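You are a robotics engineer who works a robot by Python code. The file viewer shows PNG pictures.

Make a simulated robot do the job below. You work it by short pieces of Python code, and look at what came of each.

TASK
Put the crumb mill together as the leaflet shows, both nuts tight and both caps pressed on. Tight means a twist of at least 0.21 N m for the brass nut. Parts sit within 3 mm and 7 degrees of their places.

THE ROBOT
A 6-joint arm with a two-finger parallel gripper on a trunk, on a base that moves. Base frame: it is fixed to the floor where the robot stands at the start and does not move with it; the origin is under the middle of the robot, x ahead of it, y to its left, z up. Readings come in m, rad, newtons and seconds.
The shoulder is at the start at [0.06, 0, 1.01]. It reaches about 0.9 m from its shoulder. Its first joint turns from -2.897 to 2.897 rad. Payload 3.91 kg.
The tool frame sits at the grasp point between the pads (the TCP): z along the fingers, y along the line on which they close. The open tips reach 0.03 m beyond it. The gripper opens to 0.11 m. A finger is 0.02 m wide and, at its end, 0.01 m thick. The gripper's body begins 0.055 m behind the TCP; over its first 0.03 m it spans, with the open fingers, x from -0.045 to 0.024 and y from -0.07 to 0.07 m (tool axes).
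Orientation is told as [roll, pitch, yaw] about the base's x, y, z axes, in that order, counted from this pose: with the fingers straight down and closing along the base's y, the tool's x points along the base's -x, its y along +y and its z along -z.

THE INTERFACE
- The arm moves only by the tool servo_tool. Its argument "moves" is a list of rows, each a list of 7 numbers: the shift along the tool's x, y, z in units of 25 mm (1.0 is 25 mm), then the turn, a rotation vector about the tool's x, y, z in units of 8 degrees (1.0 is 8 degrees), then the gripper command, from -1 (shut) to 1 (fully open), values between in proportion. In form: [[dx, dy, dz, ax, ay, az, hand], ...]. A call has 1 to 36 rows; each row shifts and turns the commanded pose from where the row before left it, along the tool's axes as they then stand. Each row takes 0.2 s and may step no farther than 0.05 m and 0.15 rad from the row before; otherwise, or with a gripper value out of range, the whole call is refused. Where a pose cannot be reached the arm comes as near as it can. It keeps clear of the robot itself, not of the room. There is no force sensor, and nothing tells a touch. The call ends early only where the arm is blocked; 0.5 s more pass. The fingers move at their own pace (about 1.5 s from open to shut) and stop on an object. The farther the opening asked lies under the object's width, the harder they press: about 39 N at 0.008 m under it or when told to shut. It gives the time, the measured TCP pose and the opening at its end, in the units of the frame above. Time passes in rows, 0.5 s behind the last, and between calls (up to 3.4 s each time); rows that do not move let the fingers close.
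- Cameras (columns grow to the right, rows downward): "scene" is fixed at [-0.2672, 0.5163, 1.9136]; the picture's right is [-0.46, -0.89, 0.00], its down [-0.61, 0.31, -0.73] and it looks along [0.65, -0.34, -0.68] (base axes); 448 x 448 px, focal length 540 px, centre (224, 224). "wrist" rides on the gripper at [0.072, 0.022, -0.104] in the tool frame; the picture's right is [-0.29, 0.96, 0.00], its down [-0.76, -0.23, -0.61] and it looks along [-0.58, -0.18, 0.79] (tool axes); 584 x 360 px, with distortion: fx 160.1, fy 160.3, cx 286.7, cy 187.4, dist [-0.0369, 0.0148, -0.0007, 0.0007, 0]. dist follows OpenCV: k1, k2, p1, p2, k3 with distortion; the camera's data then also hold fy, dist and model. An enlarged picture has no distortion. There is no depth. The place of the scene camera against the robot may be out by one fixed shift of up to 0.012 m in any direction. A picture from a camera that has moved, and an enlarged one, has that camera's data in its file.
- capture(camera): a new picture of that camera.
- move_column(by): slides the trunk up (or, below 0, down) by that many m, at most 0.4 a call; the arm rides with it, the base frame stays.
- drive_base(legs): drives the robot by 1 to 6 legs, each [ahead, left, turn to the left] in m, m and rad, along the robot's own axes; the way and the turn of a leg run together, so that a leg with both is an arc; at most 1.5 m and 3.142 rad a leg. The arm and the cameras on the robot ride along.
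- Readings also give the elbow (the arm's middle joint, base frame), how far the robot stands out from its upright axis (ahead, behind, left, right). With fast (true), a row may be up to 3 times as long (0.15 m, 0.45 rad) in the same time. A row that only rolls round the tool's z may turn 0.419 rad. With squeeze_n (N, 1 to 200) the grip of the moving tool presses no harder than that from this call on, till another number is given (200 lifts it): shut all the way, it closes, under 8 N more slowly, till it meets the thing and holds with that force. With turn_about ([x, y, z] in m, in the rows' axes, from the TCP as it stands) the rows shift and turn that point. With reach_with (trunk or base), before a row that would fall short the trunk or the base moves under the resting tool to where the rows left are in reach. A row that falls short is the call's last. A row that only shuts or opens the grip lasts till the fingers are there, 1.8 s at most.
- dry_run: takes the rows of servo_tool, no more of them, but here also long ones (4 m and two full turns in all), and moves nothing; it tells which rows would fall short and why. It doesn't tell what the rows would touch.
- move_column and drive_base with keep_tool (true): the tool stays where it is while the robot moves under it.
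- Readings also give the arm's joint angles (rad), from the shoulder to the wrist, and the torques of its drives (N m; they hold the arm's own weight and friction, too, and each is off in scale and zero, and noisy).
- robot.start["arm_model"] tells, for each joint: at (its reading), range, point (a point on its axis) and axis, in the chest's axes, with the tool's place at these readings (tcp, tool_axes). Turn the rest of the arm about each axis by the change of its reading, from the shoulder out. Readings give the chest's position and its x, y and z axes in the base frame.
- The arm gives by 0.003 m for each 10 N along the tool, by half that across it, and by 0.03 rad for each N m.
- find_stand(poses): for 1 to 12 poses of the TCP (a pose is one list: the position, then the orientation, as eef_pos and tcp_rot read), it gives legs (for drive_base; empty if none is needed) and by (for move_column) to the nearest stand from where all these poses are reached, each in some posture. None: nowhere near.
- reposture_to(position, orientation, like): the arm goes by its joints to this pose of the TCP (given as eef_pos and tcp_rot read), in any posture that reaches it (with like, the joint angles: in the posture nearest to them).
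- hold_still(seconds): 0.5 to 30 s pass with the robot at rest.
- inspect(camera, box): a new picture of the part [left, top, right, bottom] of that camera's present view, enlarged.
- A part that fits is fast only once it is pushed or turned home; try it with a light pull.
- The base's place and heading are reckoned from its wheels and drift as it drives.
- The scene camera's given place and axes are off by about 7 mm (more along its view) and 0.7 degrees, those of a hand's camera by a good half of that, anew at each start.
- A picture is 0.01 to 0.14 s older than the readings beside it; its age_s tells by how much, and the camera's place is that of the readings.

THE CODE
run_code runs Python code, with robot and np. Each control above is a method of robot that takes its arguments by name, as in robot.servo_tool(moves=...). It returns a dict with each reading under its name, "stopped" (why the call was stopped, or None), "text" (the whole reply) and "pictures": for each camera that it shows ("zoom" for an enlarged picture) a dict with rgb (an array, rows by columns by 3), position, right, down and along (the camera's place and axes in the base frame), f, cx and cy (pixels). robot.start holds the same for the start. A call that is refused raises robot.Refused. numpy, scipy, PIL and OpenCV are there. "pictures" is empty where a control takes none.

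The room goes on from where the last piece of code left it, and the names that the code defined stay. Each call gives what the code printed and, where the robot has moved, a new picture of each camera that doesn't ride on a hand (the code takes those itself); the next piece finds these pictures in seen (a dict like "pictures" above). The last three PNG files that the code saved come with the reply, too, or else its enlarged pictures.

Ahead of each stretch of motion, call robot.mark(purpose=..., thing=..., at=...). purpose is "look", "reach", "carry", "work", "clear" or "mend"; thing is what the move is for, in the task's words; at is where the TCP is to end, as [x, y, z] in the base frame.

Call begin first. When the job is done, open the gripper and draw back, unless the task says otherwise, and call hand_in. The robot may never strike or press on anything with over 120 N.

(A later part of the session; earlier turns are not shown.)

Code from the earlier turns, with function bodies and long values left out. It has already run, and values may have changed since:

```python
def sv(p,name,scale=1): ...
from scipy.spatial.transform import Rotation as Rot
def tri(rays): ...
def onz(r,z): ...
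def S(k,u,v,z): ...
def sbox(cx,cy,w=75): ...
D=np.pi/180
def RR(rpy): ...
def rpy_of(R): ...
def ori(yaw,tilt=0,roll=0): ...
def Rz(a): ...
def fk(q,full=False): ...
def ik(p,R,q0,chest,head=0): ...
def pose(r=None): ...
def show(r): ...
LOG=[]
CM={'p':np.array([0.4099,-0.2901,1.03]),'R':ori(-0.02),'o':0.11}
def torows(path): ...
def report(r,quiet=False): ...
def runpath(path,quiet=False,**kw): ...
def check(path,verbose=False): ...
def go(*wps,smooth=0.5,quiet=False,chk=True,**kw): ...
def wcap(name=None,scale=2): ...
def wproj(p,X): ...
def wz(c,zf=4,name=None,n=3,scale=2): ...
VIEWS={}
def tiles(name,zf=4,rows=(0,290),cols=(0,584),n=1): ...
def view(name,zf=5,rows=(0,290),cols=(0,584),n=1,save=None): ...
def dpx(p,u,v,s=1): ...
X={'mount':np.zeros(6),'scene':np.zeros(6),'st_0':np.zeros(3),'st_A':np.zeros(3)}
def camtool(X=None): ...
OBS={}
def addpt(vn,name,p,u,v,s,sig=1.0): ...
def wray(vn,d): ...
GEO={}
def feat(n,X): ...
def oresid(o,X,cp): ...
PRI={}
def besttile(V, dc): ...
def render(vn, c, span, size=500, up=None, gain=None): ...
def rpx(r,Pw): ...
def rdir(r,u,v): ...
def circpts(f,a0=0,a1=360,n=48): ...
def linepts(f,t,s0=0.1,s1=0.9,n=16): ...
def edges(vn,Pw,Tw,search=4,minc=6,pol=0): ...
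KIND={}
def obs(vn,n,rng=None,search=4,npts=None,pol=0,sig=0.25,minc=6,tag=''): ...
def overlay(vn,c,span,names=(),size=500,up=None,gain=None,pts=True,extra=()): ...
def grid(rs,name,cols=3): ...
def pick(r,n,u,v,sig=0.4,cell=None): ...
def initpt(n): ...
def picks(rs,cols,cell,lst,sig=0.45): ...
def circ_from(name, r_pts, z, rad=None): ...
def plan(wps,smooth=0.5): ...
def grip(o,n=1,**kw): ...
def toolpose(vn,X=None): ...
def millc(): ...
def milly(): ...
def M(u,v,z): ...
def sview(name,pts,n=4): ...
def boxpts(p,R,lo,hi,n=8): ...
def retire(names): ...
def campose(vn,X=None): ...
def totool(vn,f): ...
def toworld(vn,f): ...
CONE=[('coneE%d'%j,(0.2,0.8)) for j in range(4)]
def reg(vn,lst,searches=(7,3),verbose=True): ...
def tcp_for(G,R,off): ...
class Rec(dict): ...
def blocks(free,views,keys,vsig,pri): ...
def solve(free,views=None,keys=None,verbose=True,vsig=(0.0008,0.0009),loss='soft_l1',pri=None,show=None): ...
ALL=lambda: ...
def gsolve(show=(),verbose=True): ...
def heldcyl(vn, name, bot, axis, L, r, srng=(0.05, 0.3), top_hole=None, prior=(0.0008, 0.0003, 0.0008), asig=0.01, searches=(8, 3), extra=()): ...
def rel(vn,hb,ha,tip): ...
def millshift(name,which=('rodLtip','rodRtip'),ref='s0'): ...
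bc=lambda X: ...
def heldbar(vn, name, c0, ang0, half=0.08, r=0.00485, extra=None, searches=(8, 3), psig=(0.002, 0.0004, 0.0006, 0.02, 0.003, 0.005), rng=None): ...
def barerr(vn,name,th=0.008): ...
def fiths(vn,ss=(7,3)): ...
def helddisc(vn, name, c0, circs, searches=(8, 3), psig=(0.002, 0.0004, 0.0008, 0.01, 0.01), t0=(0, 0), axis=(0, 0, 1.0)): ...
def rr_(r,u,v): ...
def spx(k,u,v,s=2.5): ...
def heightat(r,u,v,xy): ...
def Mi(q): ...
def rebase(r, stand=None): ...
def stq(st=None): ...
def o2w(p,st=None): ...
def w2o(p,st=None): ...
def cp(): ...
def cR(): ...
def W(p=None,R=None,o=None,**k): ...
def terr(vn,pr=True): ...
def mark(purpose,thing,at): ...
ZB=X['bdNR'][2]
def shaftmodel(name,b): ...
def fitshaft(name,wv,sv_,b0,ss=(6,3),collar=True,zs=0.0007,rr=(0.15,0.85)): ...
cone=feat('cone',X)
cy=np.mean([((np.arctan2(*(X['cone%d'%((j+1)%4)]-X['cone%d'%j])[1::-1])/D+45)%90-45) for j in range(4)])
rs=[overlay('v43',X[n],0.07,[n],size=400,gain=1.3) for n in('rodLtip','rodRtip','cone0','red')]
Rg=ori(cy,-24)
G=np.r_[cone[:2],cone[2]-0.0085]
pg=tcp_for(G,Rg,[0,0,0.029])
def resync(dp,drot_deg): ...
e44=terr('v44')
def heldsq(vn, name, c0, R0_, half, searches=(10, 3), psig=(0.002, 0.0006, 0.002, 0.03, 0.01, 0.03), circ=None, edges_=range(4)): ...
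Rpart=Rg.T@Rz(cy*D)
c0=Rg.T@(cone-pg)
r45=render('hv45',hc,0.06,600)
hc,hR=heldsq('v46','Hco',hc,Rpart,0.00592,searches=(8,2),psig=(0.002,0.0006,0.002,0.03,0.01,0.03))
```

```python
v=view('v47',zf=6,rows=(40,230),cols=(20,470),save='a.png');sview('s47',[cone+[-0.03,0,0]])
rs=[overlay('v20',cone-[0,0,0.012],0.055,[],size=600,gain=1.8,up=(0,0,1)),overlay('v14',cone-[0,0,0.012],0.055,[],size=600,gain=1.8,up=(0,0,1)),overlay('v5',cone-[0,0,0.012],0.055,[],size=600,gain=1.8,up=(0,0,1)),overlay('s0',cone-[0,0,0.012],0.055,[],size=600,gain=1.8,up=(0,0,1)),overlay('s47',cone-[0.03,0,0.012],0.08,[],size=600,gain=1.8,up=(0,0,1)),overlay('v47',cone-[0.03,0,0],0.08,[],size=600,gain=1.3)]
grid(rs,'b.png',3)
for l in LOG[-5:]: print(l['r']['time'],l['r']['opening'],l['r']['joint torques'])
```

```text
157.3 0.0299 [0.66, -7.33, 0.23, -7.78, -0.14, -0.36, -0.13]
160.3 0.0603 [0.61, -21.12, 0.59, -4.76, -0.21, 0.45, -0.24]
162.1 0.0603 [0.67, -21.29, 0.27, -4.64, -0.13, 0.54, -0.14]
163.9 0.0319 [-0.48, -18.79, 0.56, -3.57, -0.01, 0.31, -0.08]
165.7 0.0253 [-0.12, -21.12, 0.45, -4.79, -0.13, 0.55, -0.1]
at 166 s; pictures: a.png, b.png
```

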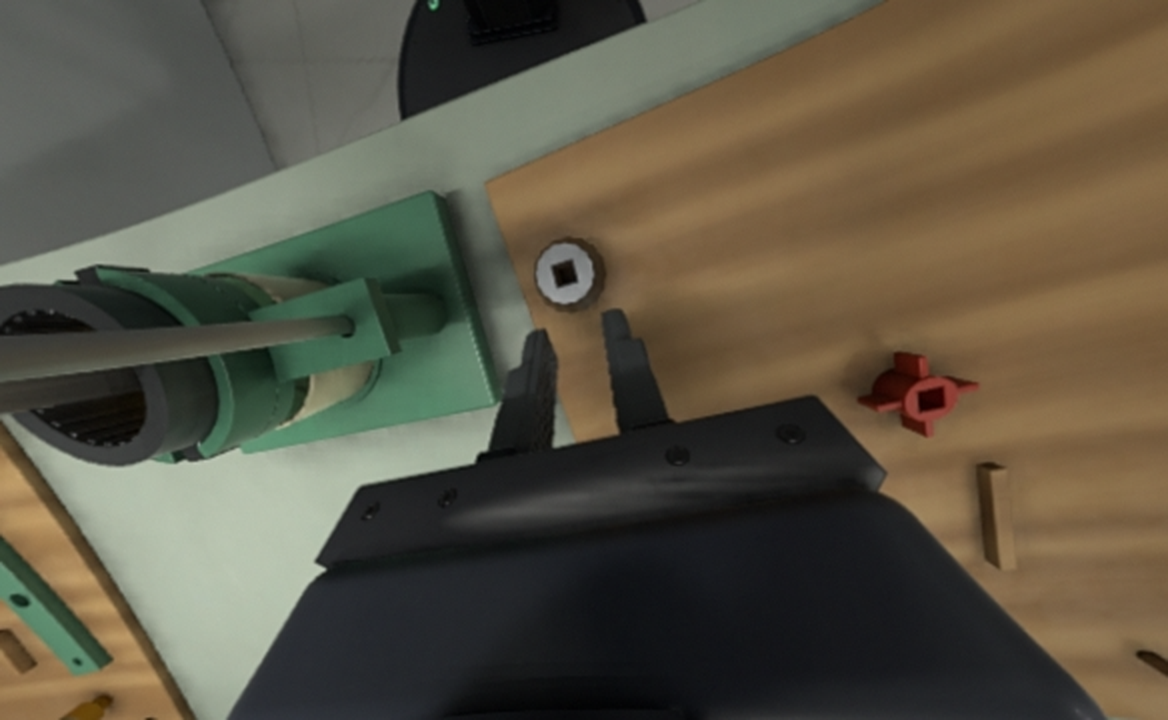

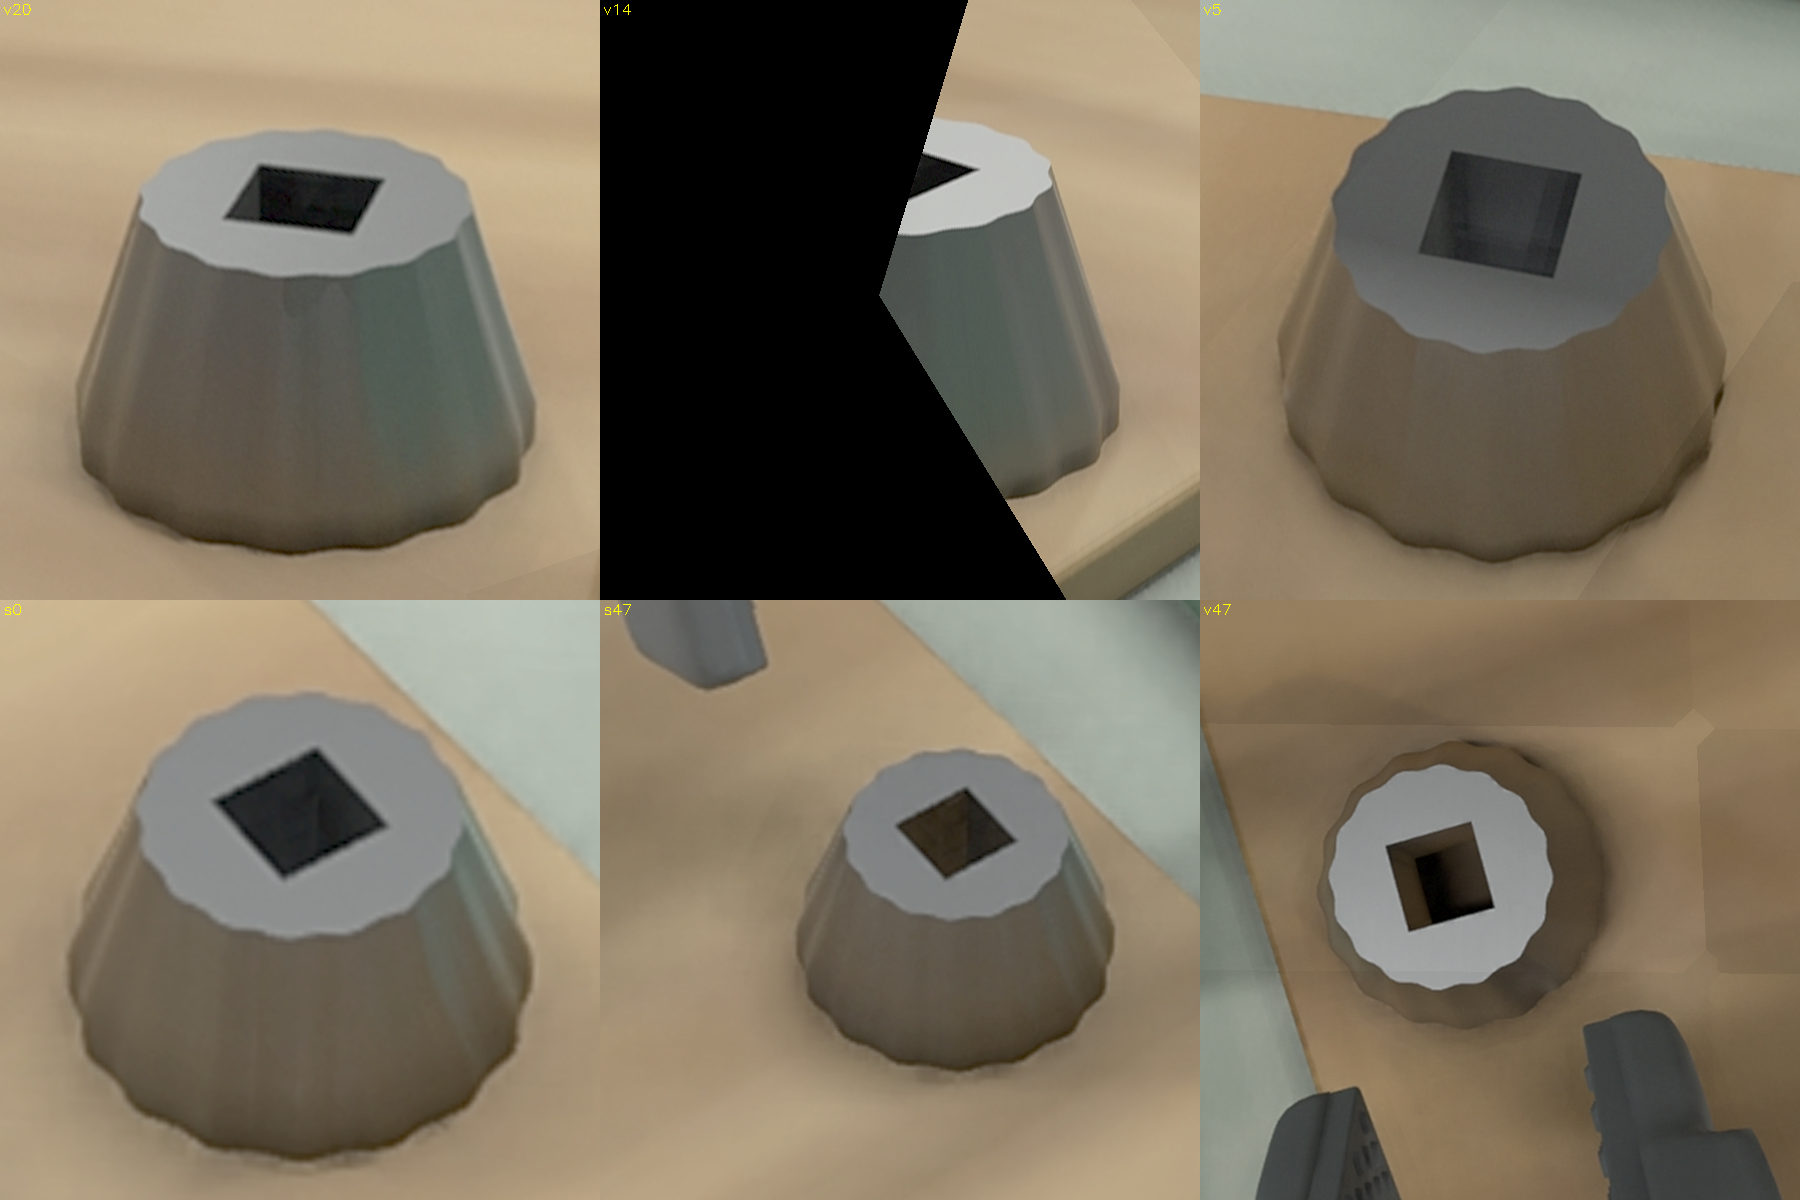

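```python
retire(['cone%d'%j for j in range(4)]+[])
for k in [k for k,o in OBS.items() if o[2].startswith('coneE')]:
    o=OBS.pop(k);n=o[2]+'_old';OBS[(k[0],n)]=(o[0],o[1],n,o[3],o[4])
for j in range(4):
    KIND['coneE%d_old'%j]='line';GEO['coneE%d_old'%j]=(lambda j:lambda X:np.r_[X['cone%d_old0'%j],X['cone%d_old0'%((j+1)%4)]])(j)
    X.pop('cone%d'%j)
GEO['cone']=lambda X:np.mean([X['cone%d_old0'%j] for j in range(4)],0)
PRI['eq']=lambda X:np.array([X['tube1'][2]-X['tube2'][2],X['gr1'][2]-X['gr2'][2],X['brL'][2]-X['brR'][2],X['rodLtip'][2]-X['rodRtip'][2],X['bdNR'][2]-X['bdFR'][2],X['bdNR'][2]-X['rbNL'][2],X['bdNR'][2]-X['rbFL'][2]]+[X['cone%d_old0'%j][2]-X['cone0_old0'][2] for j in(1,2,3)])/0.0002
def worldsq(name,c,yaw,half):
    X[name]=np.r_[c,yaw];cs=np.array([[1,1,0],[-1,1,0],[-1,-1,0],[1,-1,0]])*half
    for j in range(4):
        KIND[name+'E%d'%j]='line';GEO[name+'E%d'%j]=(lambda j:lambda X:np.r_[X[name][:3]+Rz(X[name][3])@cs[j],X[name][:3]+Rz(X[name][3])@cs[(j+1)%4]])(j)
    return [(name+'E%d'%j,(0.15,0.85),dict(npts=7,sig=0.35)) for j in range(4)]
q=np.array([onz(rr_(rs[4],u,v),cone[2]) for u,v in[(967,787),(1017,840),(945,880),(896,826)]]);print(q.mean(0)-cone)
CO=worldsq('co3',q.mean(0),cy*D,0.0059)
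for s in(3,2):
    for n,rg_,kw in CO: obs('s47',n,rg_,search=s,**kw)
    solve(['co3'],pri={'z':lambda X:(X['co3'][2]-cone[2])/0.0001},verbose=s==2)
r=overlay('v47',X['red'],0.05,['red'],size=500);r2=overlay('v47',X['bdNR'],0.05,['bdNR'],size=500)
reg('v47',CO+[('rodL',(0.45,0.6),dict(minc=4))],searches=(14,6,3))
ed=X['bdFR']-X['bdNR'];ed/=np.linalg.norm(ed);print('edge dist',np.cross(ed,X['co3'][:3]-X['bdNR'])[2],'edge yaw',np.arctan2(ed[1],ed[0])/D,'cone yaw',X['co3'][3]/D)
grid([overlay('v47',X['co3'],0.07,[c[0] for c in CO],size=500),overlay('v47',X['red'],0.05,['red'],size=500),overlay('v47',M(0,0.06,0.95),0.14,['rodL','rg2O','hsO'],size=500,gain=1.4)],'b.png',3)
```

```text
[-0.0316 -0.0074  0.    ]
co3 [529.58 156.15 872.07 205.05] +- [ 0.09  0.06  0.1  12.19]
cost 2.4 n 29 bad: {}
vw_v47 [ 1.84 -0.   -3.17  0.04 -0.32  0.13] +- [0.12 0.14 0.33 0.78 0.63 0.61]
cost 10.2 n 71 bad: {'vw_v47': 1.4}
v47 tool [0.5724 0.1652 0.915 ] -cmd mm [-0.37 -0.38 -2.26] deg [-0.08  0.12 -0.07]
edge dist 0.03089422182490855 edge yaw 14.60671717026933 cone yaw 11.748777602271625
at 166 s; pictures: b.png
```

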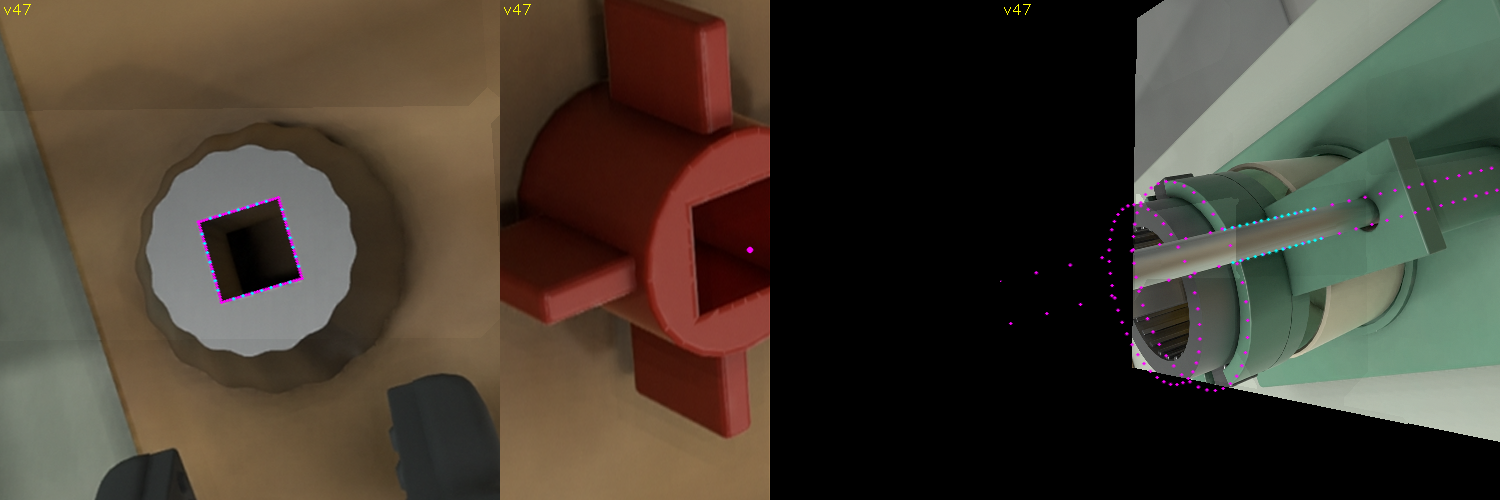

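```python
CO=worldsq('co3',X['co3'][:3],X['co3'][3],0.006)
for k in [k for k in OBS if k[0]=='v44']: del OBS[k]
X.pop('vw_v44')
X['vw_v47']=np.zeros(6)
reg('v47',CO+[('rodL',(0.45,0.6),dict(minc=4)),('hsO',(50,130),dict(npts=10,sig=0.6))],searches=(6,3))
c3=X['co3'].copy();Rg=ori(c3[3]/D);mark('mend','cone burr',np.r_[c3[:2],ZB+0.03])
go(W(np.r_[c3[:2],0.915],Rg,o=0.054))
v=view('v48',zf=6,rows=(60,230),cols=(20,500),save='a.png')
grid([overlay('v48',X['co3'],0.07,[c[0] for c in CO],size=500),overlay('v48',X['red'],0.05,['red'],size=500),overlay('v48',M(0,0.06,0.95),0.14,['rodL','rg2O','hsO'],size=500,gain=1.4)],'b.png',3);terr('v48')
```

```text
no edges v47 co3E3
no edges v47 rodL
no edges v47 hsO
no edges v47 co3E3
no edges v47 rodL
no edges v47 hsO
vw_v47 [-0.53 -0.12 -0.69 -0.19 -0.17 -0.18] +- [0.16 0.15 0.4  0.79 0.86 0.8 ]
cost 11.7 n 31 bad: {('v47', 'co3E1'): 2.1}
v47 tool [0.57   0.165  0.9175] -cmd mm [-2.76 -0.56  0.22] deg [-0.09  0.12 -0.09]
rows 6 ik err 0.0 max dq 0.17 qmin [-0.4   0.68  0.    1.34  0.    0.68  0.13] qmax [-0.35  0.92  0.    1.78  0.06  1.27  0.2 ]
#61 t 167.2  cmd [0.5285 0.1495 0.915 ] err mm [-1.6 -1.2 -0.1] deg [ 0.13 -0.09  0.06] open 0.0543 
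   q [-0.396, 0.681, 0.0, 1.789, 0.005, 0.668, 0.192] tq [0.47, -15.84, 0.43, -4.72, -0.19, 0.05, -0.09] chest [0.1044, -0.0, 1.0991]
v48 tool [0.5292 0.1549 0.9147] -cmd mm [-0.38 -1.29 -0.3 ] deg [ 0.12  0.07 -0.02]
at 167 s; pictures: scene, a.png, b.png
```

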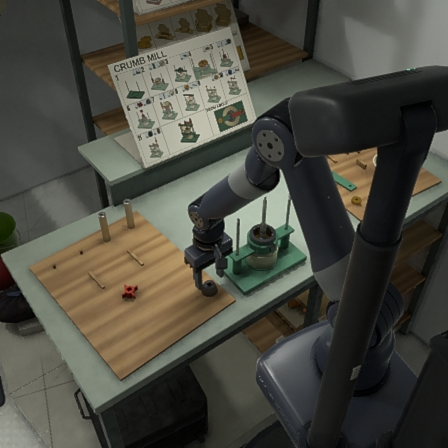

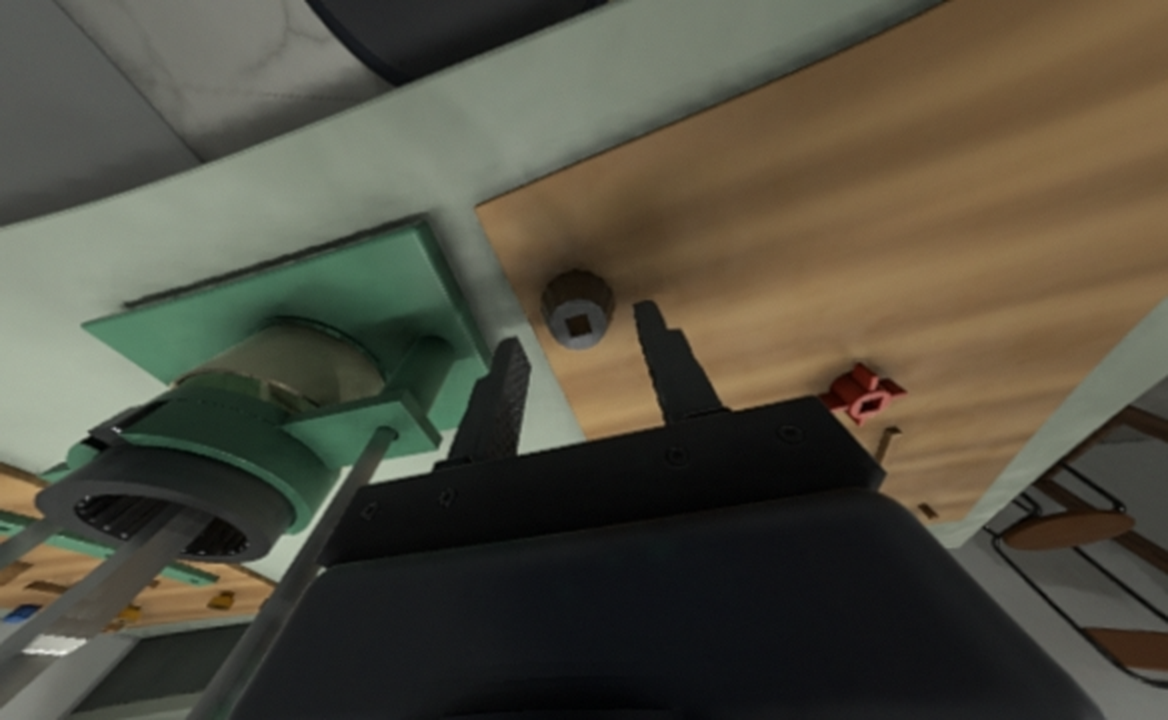

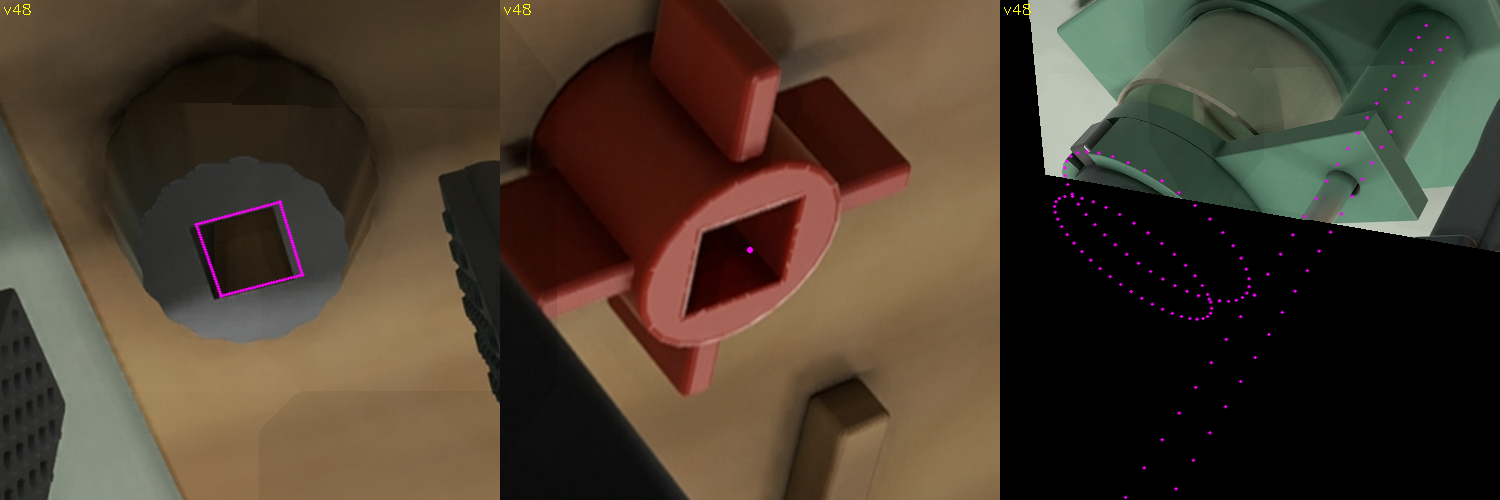

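```python
for k in [k for k in OBS if k[0]=='v47']: del OBS[k]
X.pop('vw_v47')
r=render('v48',X['red'],0.05,500);pick(r,'red',743,257,1.5,cell=500)
q=np.array([onz(rr_(r,u,v),X['red'][2]) for u,v in[(702,232),(804,196),(783,281),(683,319)]]);print([(np.arctan2(*(q[(j+1)%4]-q[j])[1::-1])/D+45)%90-45 for j in range(4)],[np.linalg.norm(q[(j+1)%4]-q[j]) for j in range(4)])
reg('v48',CO+[('rodL',(0.39,0.45),dict(minc=4,npts=5))],searches=(8,3))
e=terr('v48');resync(stq()[0].T@e*[1,1,0.5],[0.05,0,0])
go(W(np.r_[c3[:2],ZB+0.036],Rg,v=0.06),W(np.r_[c3[:2],ZB+0.0292],v=0.015),smooth=0.3)
v=view('v49',zf=6,rows=(110,230),cols=(220,360));sview('s49',[c3[:3]]);terr('v49')
grid([overlay('v49',X['co3'],0.08,[c[0] for c in CO],size=600,gain=1.4),overlay('s49',c3[:3]-[0,0,0.01],0.1,[],size=600,gain=1.4)],'b.png',2)
```

```text
[np.float64(13.835658792863086), np.float64(13.6863446683914), np.float64(14.592926445847098), np.float64(13.505271973848835)] [np.float64(0.012300646362331958), np.float64(0.01212783571190987), np.float64(0.012340993108042006), np.float64(0.012291102732818809)]
vw_v48 [-0.47  1.01 -0.17 -0.27 -0.    1.21] +- [0.14 0.14 0.22 0.78 0.85 0.87]
cost 12.5 n 53 bad: {('v48', 'rodL'): 1.6}
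v48 tool [0.5287 0.1559 0.9145] -cmd mm [-0.85 -0.22 -0.48] deg [0.11 0.07 0.04]
v48 tool [0.5287 0.1559 0.9145] -cmd mm [-0.85 -0.22 -0.48] deg [0.11 0.07 0.04]
rows 7 ik err 0.0 max dq 0.03 qmin [-0.4   0.69  0.    1.78  0.    0.58  0.19] qmax [-0.4   0.78  0.    1.78  0.    0.67  0.2 ]
#62 t 168.8  cmd [0.5285 0.1495 0.8769] err mm [-1.4 -0.3  1.4] deg [0.   0.   0.06] open 0.0543 
   q [-0.398, 0.775, 0.0, 1.785, 0.003, 0.581, 0.195] tq [0.35, -15.08, 0.4, -3.03, -0.32, -0.03, -0.06] chest [0.106, -0.0008, 1.0991]
v49 tool [0.5281 0.1546 0.8786] -cmd mm [-1.52 -1.51  1.66] deg [-0.04  0.03 -0.04]
at 169 s; pictures: scene, b.png
```

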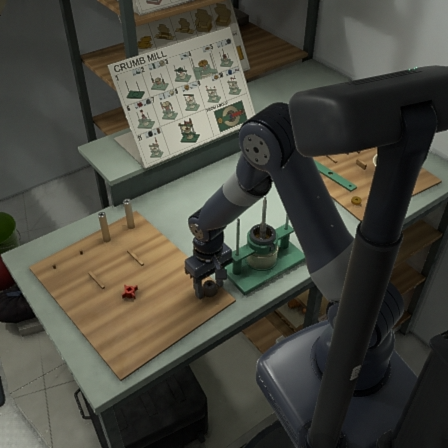

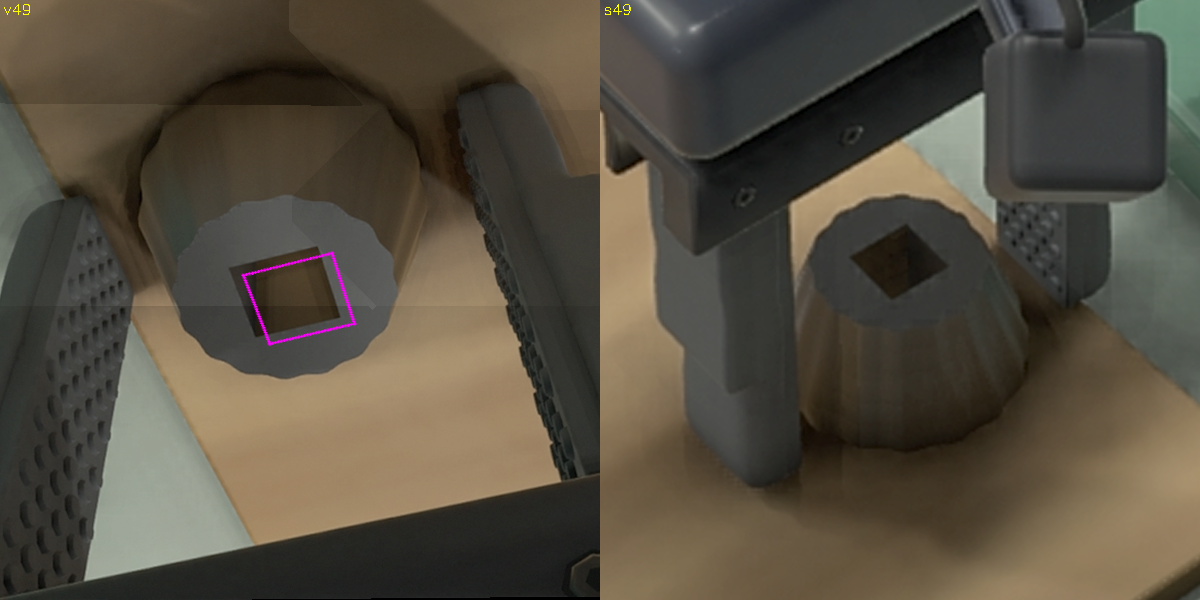

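```python
grip(0.036,squeeze_n=30)
v=view('v50',zf=6,rows=(110,230),cols=(230,350))
Rpart=Rg.T@Rz(c3[3])
hc,hR=heldsq('v50','Hco',np.array([0,0,0.006]),Rpart,0.006,searches=(12,3),psig=(0.002,0.0006,0.0008,0.03,0.01,0.01))
a=overlay('hv50',hc,0.06,['HcoE%d'%j for j in range(4)],size=600,gain=1.4)
if LOG[-1]['r']['opening']>0.041:
    go(W(cp()+[0,0,0.016],v=0.035))
    v=view('v51',zf=6,rows=(110,230),cols=(230,350))
    hc,hR=heldsq('v51','Hco',hc,Rpart,0.006,searches=(8,3),psig=(0.002,0.0006,0.0008,0.03,0.01,0.03))
    grid([a,overlay('hv51',hc,0.06,['HcoE%d'%j for j in range(4)],size=600,gain=1.4)],'b.png',2)
else: grid([a],'b.png',1)
```

```text
#63 t 170.1  cmd [0.5285 0.1495 0.8769] err mm [-1.4 -0.6  1.5] deg [-0.01  0.06 -0.06] open 0.0417 
   q [-0.398, 0.773, 0.0, 1.785, 0.002, 0.583, 0.197] tq [0.71, -14.88, 0.2, -3.17, -0.3, -0.02, -0.16] chest [0.106, -0.0008, 1.099]
Hco [-0.23 -0.14  6.3  -3.29  1.96 -2.49] +- [0.19 0.05 0.27 4.66 7.53 4.94]
cost 0.8 n 38 bad: {}
rows 5 ik err 0.0 max dq 0.01 qmin [-0.4   0.74  0.    1.79  0.    0.58  0.2 ] qmax [-0.4   0.77  0.    1.79  0.    0.62  0.2 ]
#64 t 172.1  cmd [0.5285 0.1495 0.8929] err mm [-1.  -0.1 -1. ] deg [-0.01  0.06 -0.06] open 0.0359 
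   q [-0.4, 0.737, 0.0, 1.787, 0.0, 0.618, 0.199] tq [0.73, -15.94, 0.62, -4.54, -0.21, 0.16, -0.23] chest [0.1062, -0.0008, 1.0989]
no edges hv51 HcoE0
no edges hv51 HcoE1
no edges hv51 HcoE2
no edges hv51 HcoE3
no edges hv51 HcoE0
no edges hv51 HcoE1
no edges hv51 HcoE2
no edges hv51 HcoE3
Hco [-0.23 -0.14  6.3   0.    0.    0.  ] +- [ 2.    0.6   0.8  29.85  9.99 29.85]
cost 0.0 n 6 bad: {}
at 172 s; pictures: scene, b.png
```

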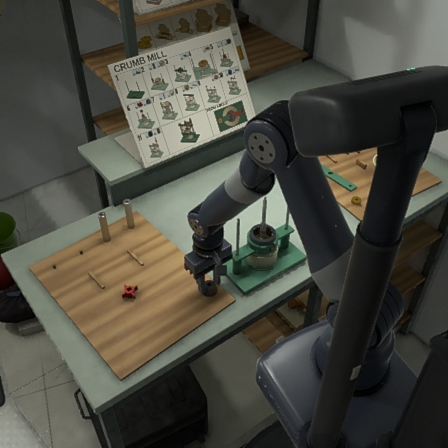

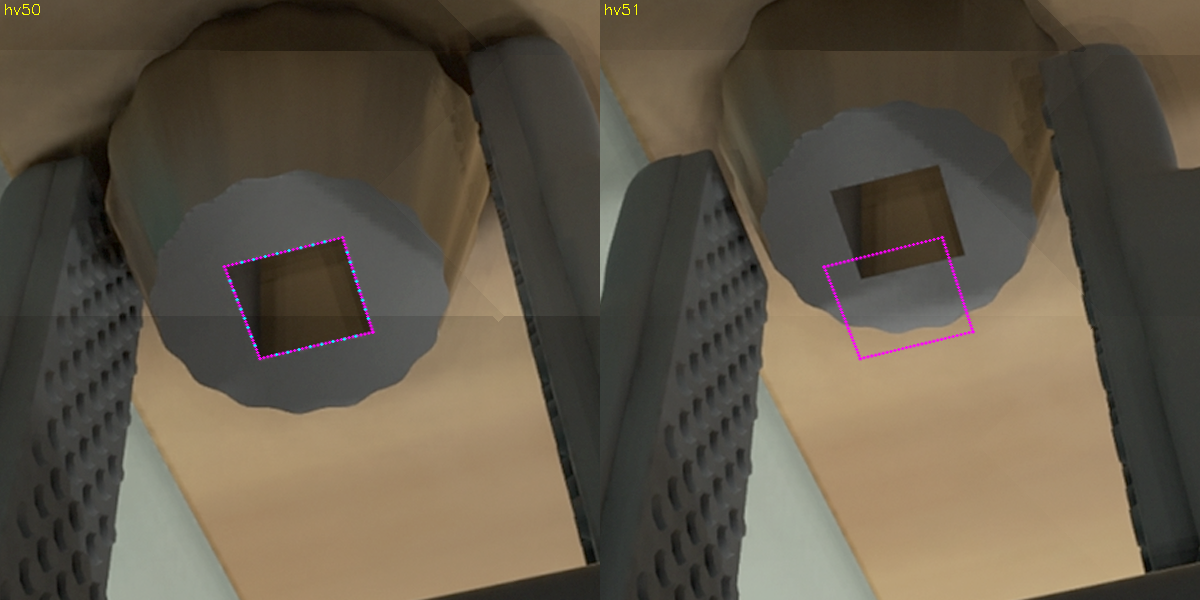

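```python
v=view('v52',zf=6,rows=(40,230),cols=(150,400),save='a.png');sview('s52',[c3[:3],X['bdNR']])
for s in(3,2):
    for n,rg_,kw in CO: obs('s52',n,rg_,search=s,**kw)
X['Hc4']=X['co3'].copy();C4=worldsq('Hc4',X['co3'][:3],X['co3'][3],0.006)
for n,_,_ in CO: OBS.pop(('s52',n),None)
for s in(3,2):
    for n,rg_,kw in C4: obs('s52',n,rg_,search=s,**kw)
    solve(['Hc4'],views=['s52'],pri={'z':lambda X:(X['Hc4'][2]-cone[2])/0.0001},verbose=s==2)
X['bdt']=np.array([0.006,14.6*D])
KIND['bdE1']='line';GEO['bdE1']=lambda X:np.r_[X['bdNR'],X['bdNR']+Rz(X['bdt'][1])@[0.06,0,0]]
KIND['bdE2']='line';GEO['bdE2']=lambda X:np.r_[X['bdNR'],X['bdNR']+Rz(X['bdt'][1])@[0,0.06,0]]
KIND['bdE3']='line';GEO['bdE3']=lambda X:np.r_[X['bdNR'],X['bdNR']+Rz(X['bdt'][1])@[0,0.06,0]]-np.array([0,0,1,0,0,1])*X['bdt'][0]
rs=[overlay(v,X['bdNR']+[0.01,0.01,0],0.09,['bdE1','bdE2','bdE3'],size=600,gain=1.2) for v in('v52','s52','v20')];grid(rs,'b.png',3)
```

```text
Hc4 [529.88 156.55 872.07 192.09] +- [ 0.1   0.06  0.1  12.75]
cost 3.9 n 29 bad: {}
at 172 s; pictures: a.png, b.png
```

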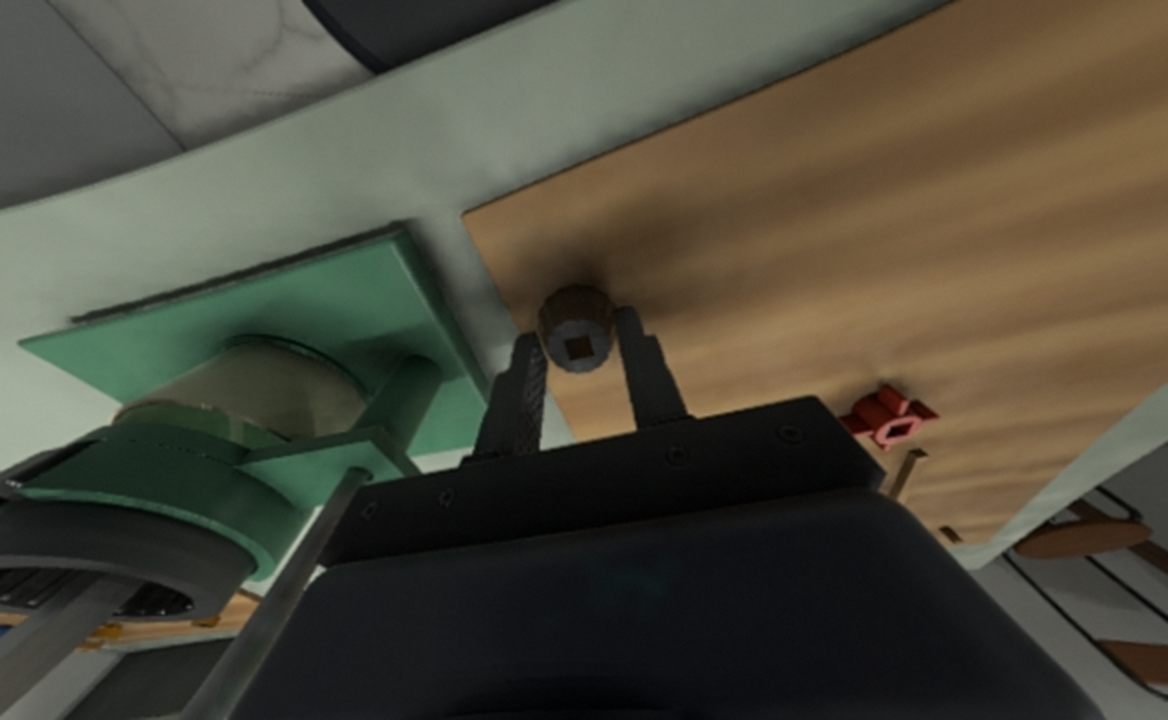

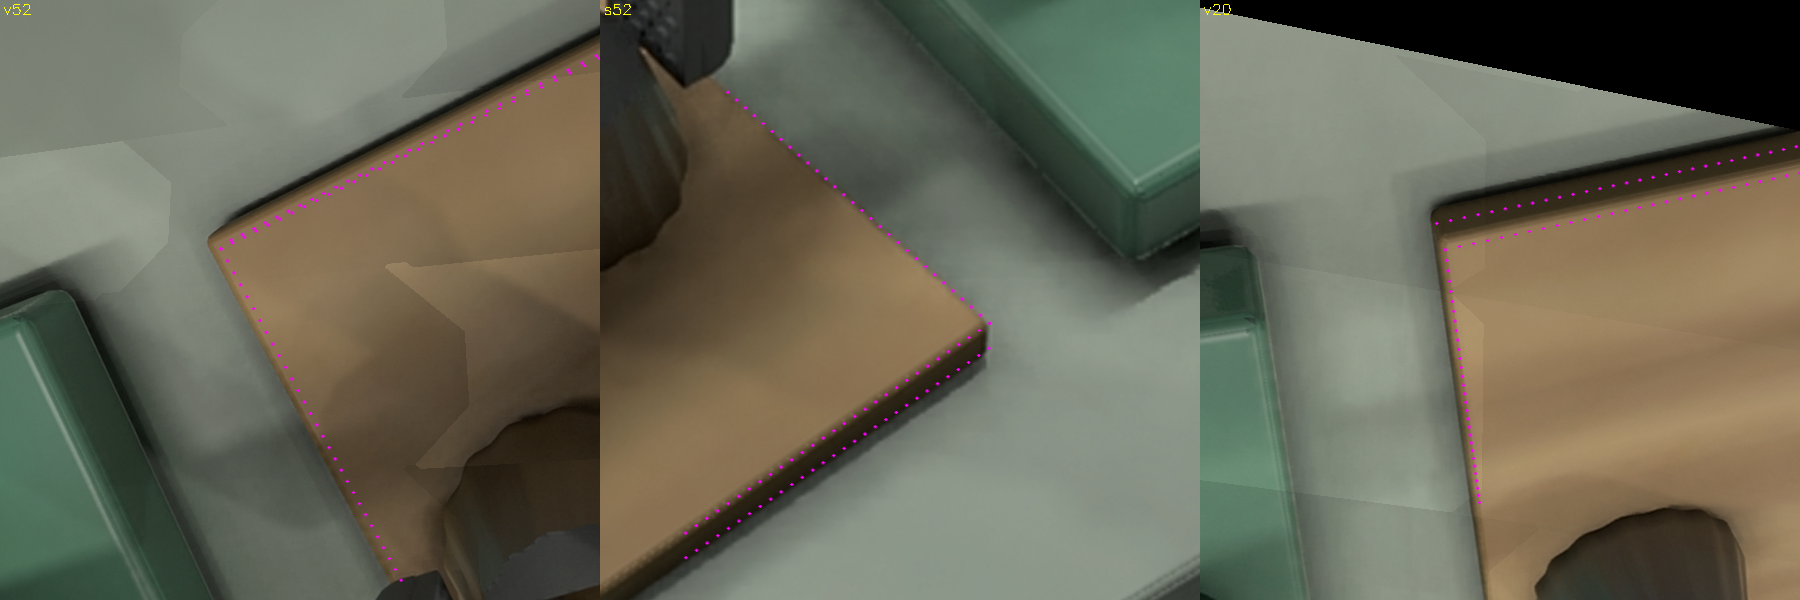

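```python
print(cp(), cR())
print({k:np.round(v,4) for k,v in X.items() if not k.startswith('v') and not k.startswith('hv')})
```

```text
[0.5296 0.1562 0.8929] [[-0.979  -0.2036  0.    ]
 [-0.2036  0.979   0.    ]
 [ 0.      0.     -1.    ]]
{'mount': array([-0.0033, -0.0035, -0.0027,  0.0008,  0.0029,  0.0001]), 'scene': array([ 0.0051,  0.0066,  0.0028, -0.0071, -0.0115, -0.0107]), 'st_0': array([ 0.0001, -0.0002, -0.0015]), 'st_A': array([0., 0., 0.]), 'baseNL': array([0.4789, 0.083 , 0.8599]), 'baseFL': array([0.6035, 0.1044, 0.8585]), 'red': array([0.6051, 0.3401, 0.8699]), 'rodLfoot': array([0.5446, 0.0707, 0.8606]), 'tube2': array([0.8184, 0.3333, 0.944 ]), 'nutN': array([ 0.6382, -0.3755,  0.8635]), 'rodRtip': array([ 0.5709, -0.0875,  1.0453]), 'bdNR': array([0.474 , 0.1098, 0.8476]), 'sieve': array([0.5659, 0.4383, 0.86  ]), 'gr2': array([0.7782, 0.4882, 0.9041]), 'baseNR': array([ 0.5091, -0.1184,  0.8624]), 'rodLtip': array([0.545 , 0.0703, 1.0455]), 'rbNL': array([ 0.5713, -0.3441,  0.8475]), 'brR': array([0.7224, 0.2678, 0.864 ]), 'baseFR': array([ 0.635 , -0.0986,  0.8616]), 'gr1': array([0.7983, 0.4108, 0.9041]), 'brL': array([0.6825, 0.4227, 0.8638]), 'tube1': array([0.8385, 0.256 , 0.944 ]), 'rbFL': array([ 1.0046, -0.299 ,  0.8475]), 'bdFR': array([0.8985, 0.2204, 0.8476]), 'fing': array([0.0097, 0.0284]), 'rodr': array([0.0039]), 'cup': array([ 0.5576, -0.0086,  0.9062,  0.0409]), 'seat': array([0.8629, 0.0404]), 'cup_old0': array([0.5332, 0.2508, 0.894 , 0.041 ]), 'Hcup': array([ 0.0011, -0.0002,  0.0117,  0.0412]), 'cmdoff_A': array([0.0007, 0.0002, 0.0003]), 'grr': array([0.0119, 0.0044]), 'tur': array([0.0099]), 'brr': array([0.0049]), 'Hsp': array([0.0264, 0.0002, 0.0387, 0.0012, 0.0002]), 'Htmp': array([ 0.0255, -0.    ,  0.0396, -0.0001, -0.0001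]), 'brw': array([0.0179, 0.0397, 0.034 ]), 'svd': array([0.0035, 0.033 , 0.008 ]), 'ring': array([0.4509, 0.4001, 0.8771, 0.033 ]), 'Hbr': array([-0.0004, -0.0001,  0.0312, -0.0041, -0.0039, -0.0054]), 'hs': array([ 0.5588, -0.0084,  0.9241]), 'Hsv': array([ 0.0002, -0.0002,  0.0305, -0.0017,  0.0021]), 'sv2': array([ 0.5593, -0.0086,  0.9362]), 'Hrg': array([ 0.0003, -0.0002,  0.0172,  0.0056,  0.0001]), 'rg2': array([ 0.5582, -0.008 ,  0.9561]), 'barA': array([ 0.8608, -0.3648,  0.8564]), 'barC': array([ 0.7831, -0.3839,  0.8563]), 'barB': array([ 0.7055, -0.403 ,  0.8564]), 'bush': array([ 0.9265, -0.3778,  0.8655]), 'nutF': array([ 0.9532, -0.5395,  0.8635]), 'grip': array([ 0.7878, -0.6218,  0.8865]), 'pin': array([ 0.8515, -0.4922,  0.9054]), 'chub': array([ 0.9081, -0.5655,  0.8785]), 'shtip': array([ 0.9771, -0.5823,  1.0072]), 'st_B': array([0.0012, 0.0056, 0.0055]), 'cmdoff_B': array([ 0.0002, -0.0001,  0.0013]), 'shr': array([0.0049]), 'shc': array([0.0078, 0.004 ]), 'Hsh': array([ 0.5592, -0.0081,  0.9171, -0.006 ,  0.0043]), 'sh2': array([ 0.5591, -0.0081,  0.9168, -0.0026, -0.0011]), 'st_C': array([0.0028, 0.007 , 0.0111]), 'cmdoff_C': array([0., 0., 0.]), 'Hco': array([-0.0002, -0.0001,  0.0063,  0.    ,  0.    ,  0.    ]), 'cone0_old0': array([0.5542, 0.1682, 0.8721]), 'cone1_old0': array([0.5566, 0.1566, 0.8721]), 'cone2_old0': array([0.5681, 0.1589, 0.8721]), 'cone3_old0': array([0.5658, 0.1705, 0.8721]), 'co3': array([0.5296, 0.1562, 0.8721, 0.2051]), 'Hc4': array([0.5299, 0.1565, 0.8721, 0.1921]), 'bdt': array([0.006 , 0.2548])}
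at 172 s; pictures: none, as the robot has not moved
```

View /tmp

```text
4.0K	/tmp
```

```python
print(list(VIEWS.keys()))
import os;print(os.getcwd(),sorted(os.listdir('.'))[:80])
sv(VIEWS['v52']['raw'],'a.png',2)
sv(robot.capture(camera='scene')['pictures']['scene'],'c.png',2)
```

```text
['v1', 'v2', 'w0', 's0', 'v3', 'v4', 'v4b', 's4', 'v5', 'v6', 'hv6', 'v7', 'hv7', 'v8', 'v9', 'v10', 'hv10', 'v11', 'hv11', 'v12', 'hv12', 'v13', 'hv13', 'v14', 'v15', 's15', 'v16', 'hv16', 'v17', 'hv17', 'v18', 'hv18', 'v19', 'hv19', 'v20', 'v21', 'v22', 'hv22', 'v23', 'hv23', 'v24', 'hv24', 'v25', 'v26', 'v27', 'hv27', 'v28', 'hv28', 'v29', 'v30', 'v31', 'v32', 'hv32', 'v33', 'hv33', 'v34', 'v35', 's35', 'v36', 's36', 'v37', 'v38', 'hv38', 'v39', 'hv39', 's39', 'v40', 's40', 'v41', 's41', 'v42', 's42', 'v43', 'v44', 'v45', 'hv45', 'v46', 'hv46', 'v47', 's47', 'v48', 'v49', 's49', 'v50', 'hv50', 'v51', 'hv51', 'v52', 's52']
/workdir/runs/start0 ['.link', '.mark', '.new', '.shown', 'X.pkl', 'a.png', 'b.png', 'c.png', 'leaf.png', 'now.json', 'pics', 'printed.txt', 'w.png']
at 172 s; pictures: a.png, c.png
```

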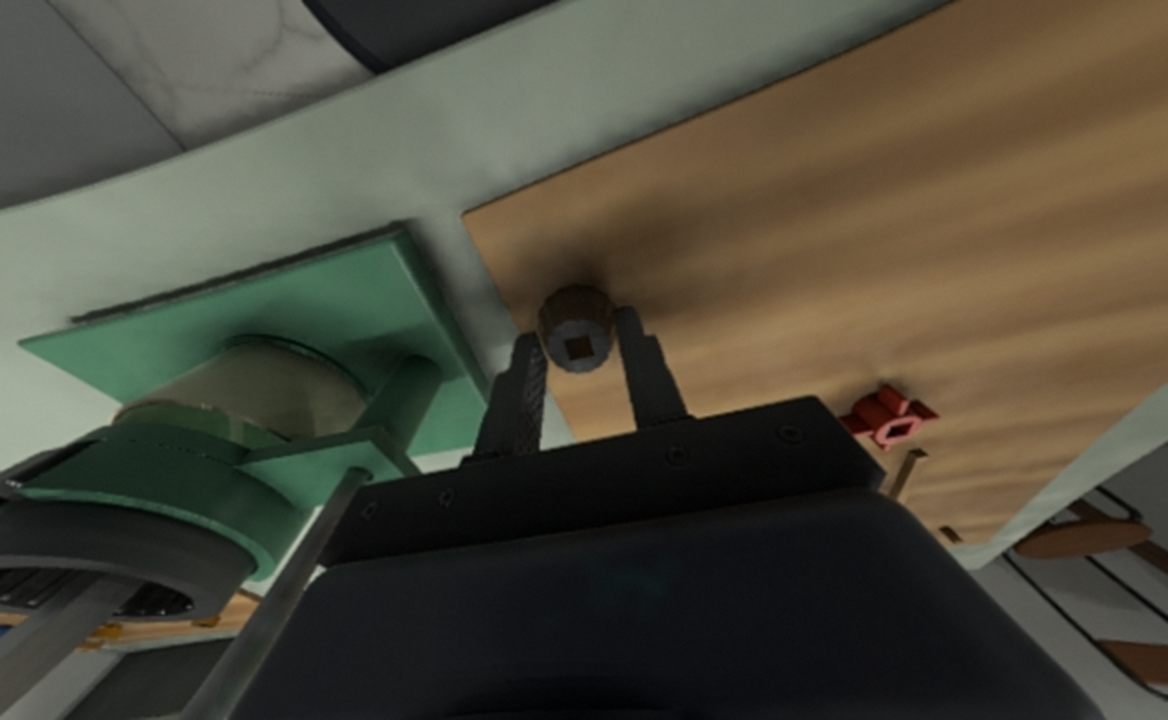

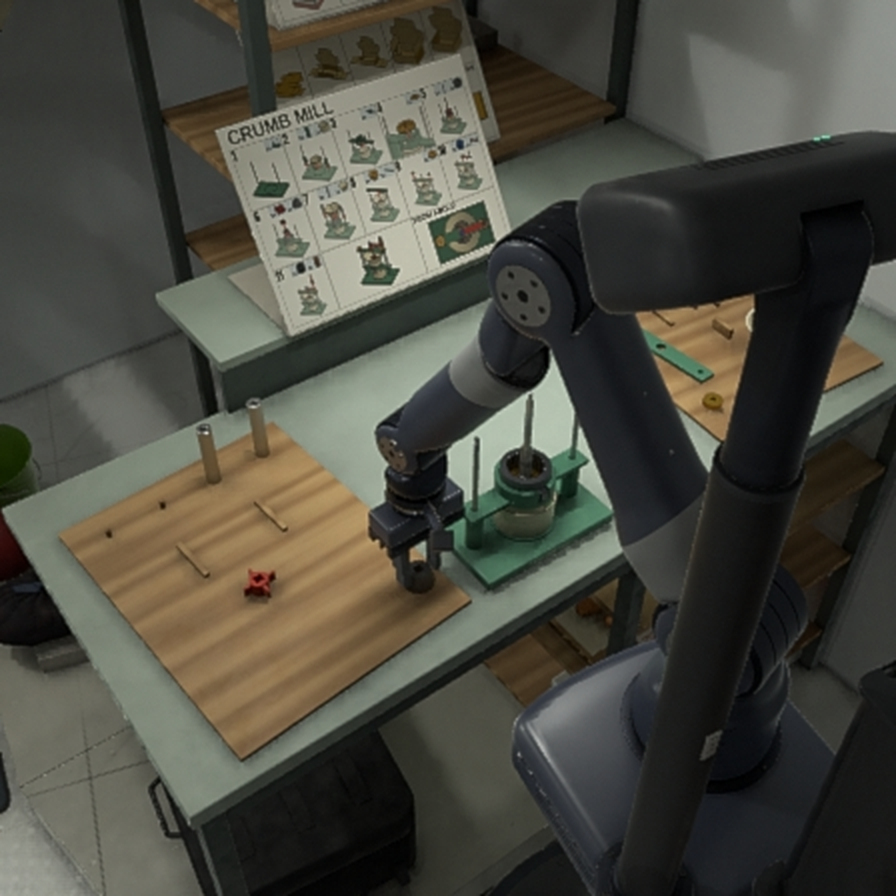

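View /workdir/runs/start0/leaf.png

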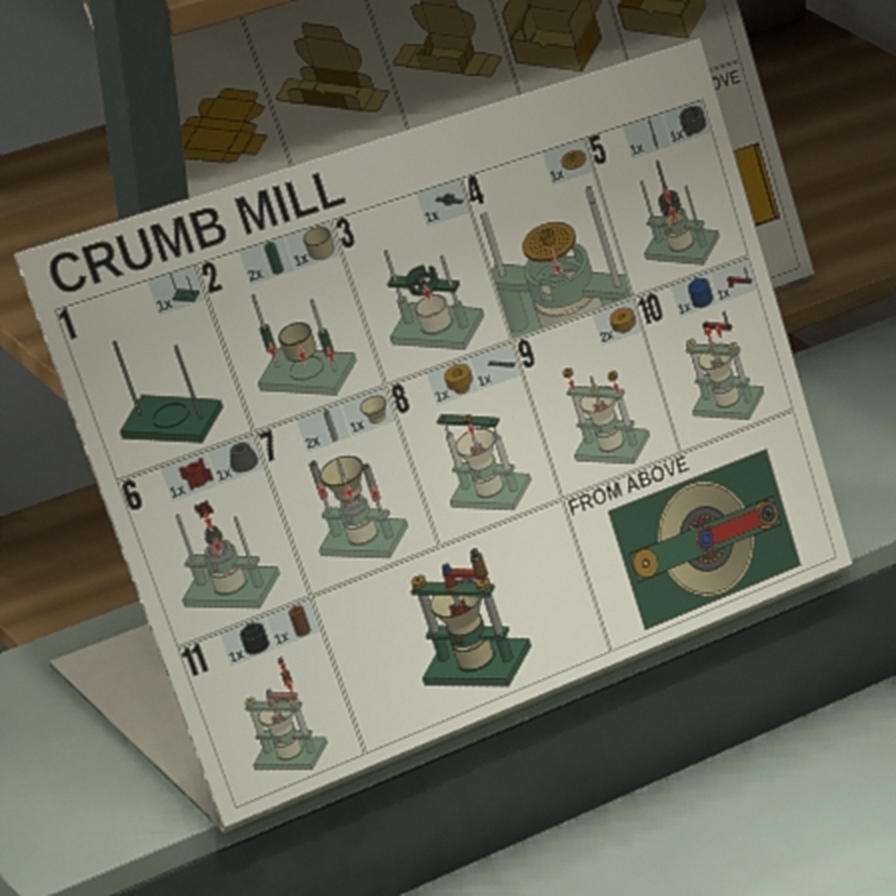

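```python
c=X['Hc4'][:3]-[0,0,0.012]
rs=[overlay(v,c,0.075,size=600,gain=1.8,up=[0,0,1]) for v in ['v52','s52','v49']]
rs+=[overlay(v,np.array([0.5612,0.1637,0.860]),0.075,size=600,gain=1.8,up=[0,0,1]) for v in ['v44','v43','s0']]
grid(rs,'b.png',3)
print(robot.start['text'][:3000])
```

```text
time: 0.0
eef_pos: [0.3101, -0.31, 1.1189]
tcp_rot: [0.001, 0.0, 0.0]
opening: 0.1102
joint angles: [0.89, 0.26, 0.0, 1.354, 0.0, 1.527, -0.89]
joint torques: [0.3, -12.35, 0.31, -7.51, -0.21, 0.07, -0.21]
elbow: [0.1005, -0.0489, 1.3695]
trunk travel left (down, up): [-0.45, 0.14]
robot x, y, heading: [-0.0005, -0.001, -0.001]
stands out: [0.365, 0.296, 0.296, 0.38]
chest position: [0.0006, 0.0005, 1.0099]
chest axes: [[1.0, 0.0, -0.0002], [0.0, 1.0, 0.0001], [0.0002, -0.0001, 1.0]]
at 172 s; pictures: b.png
```

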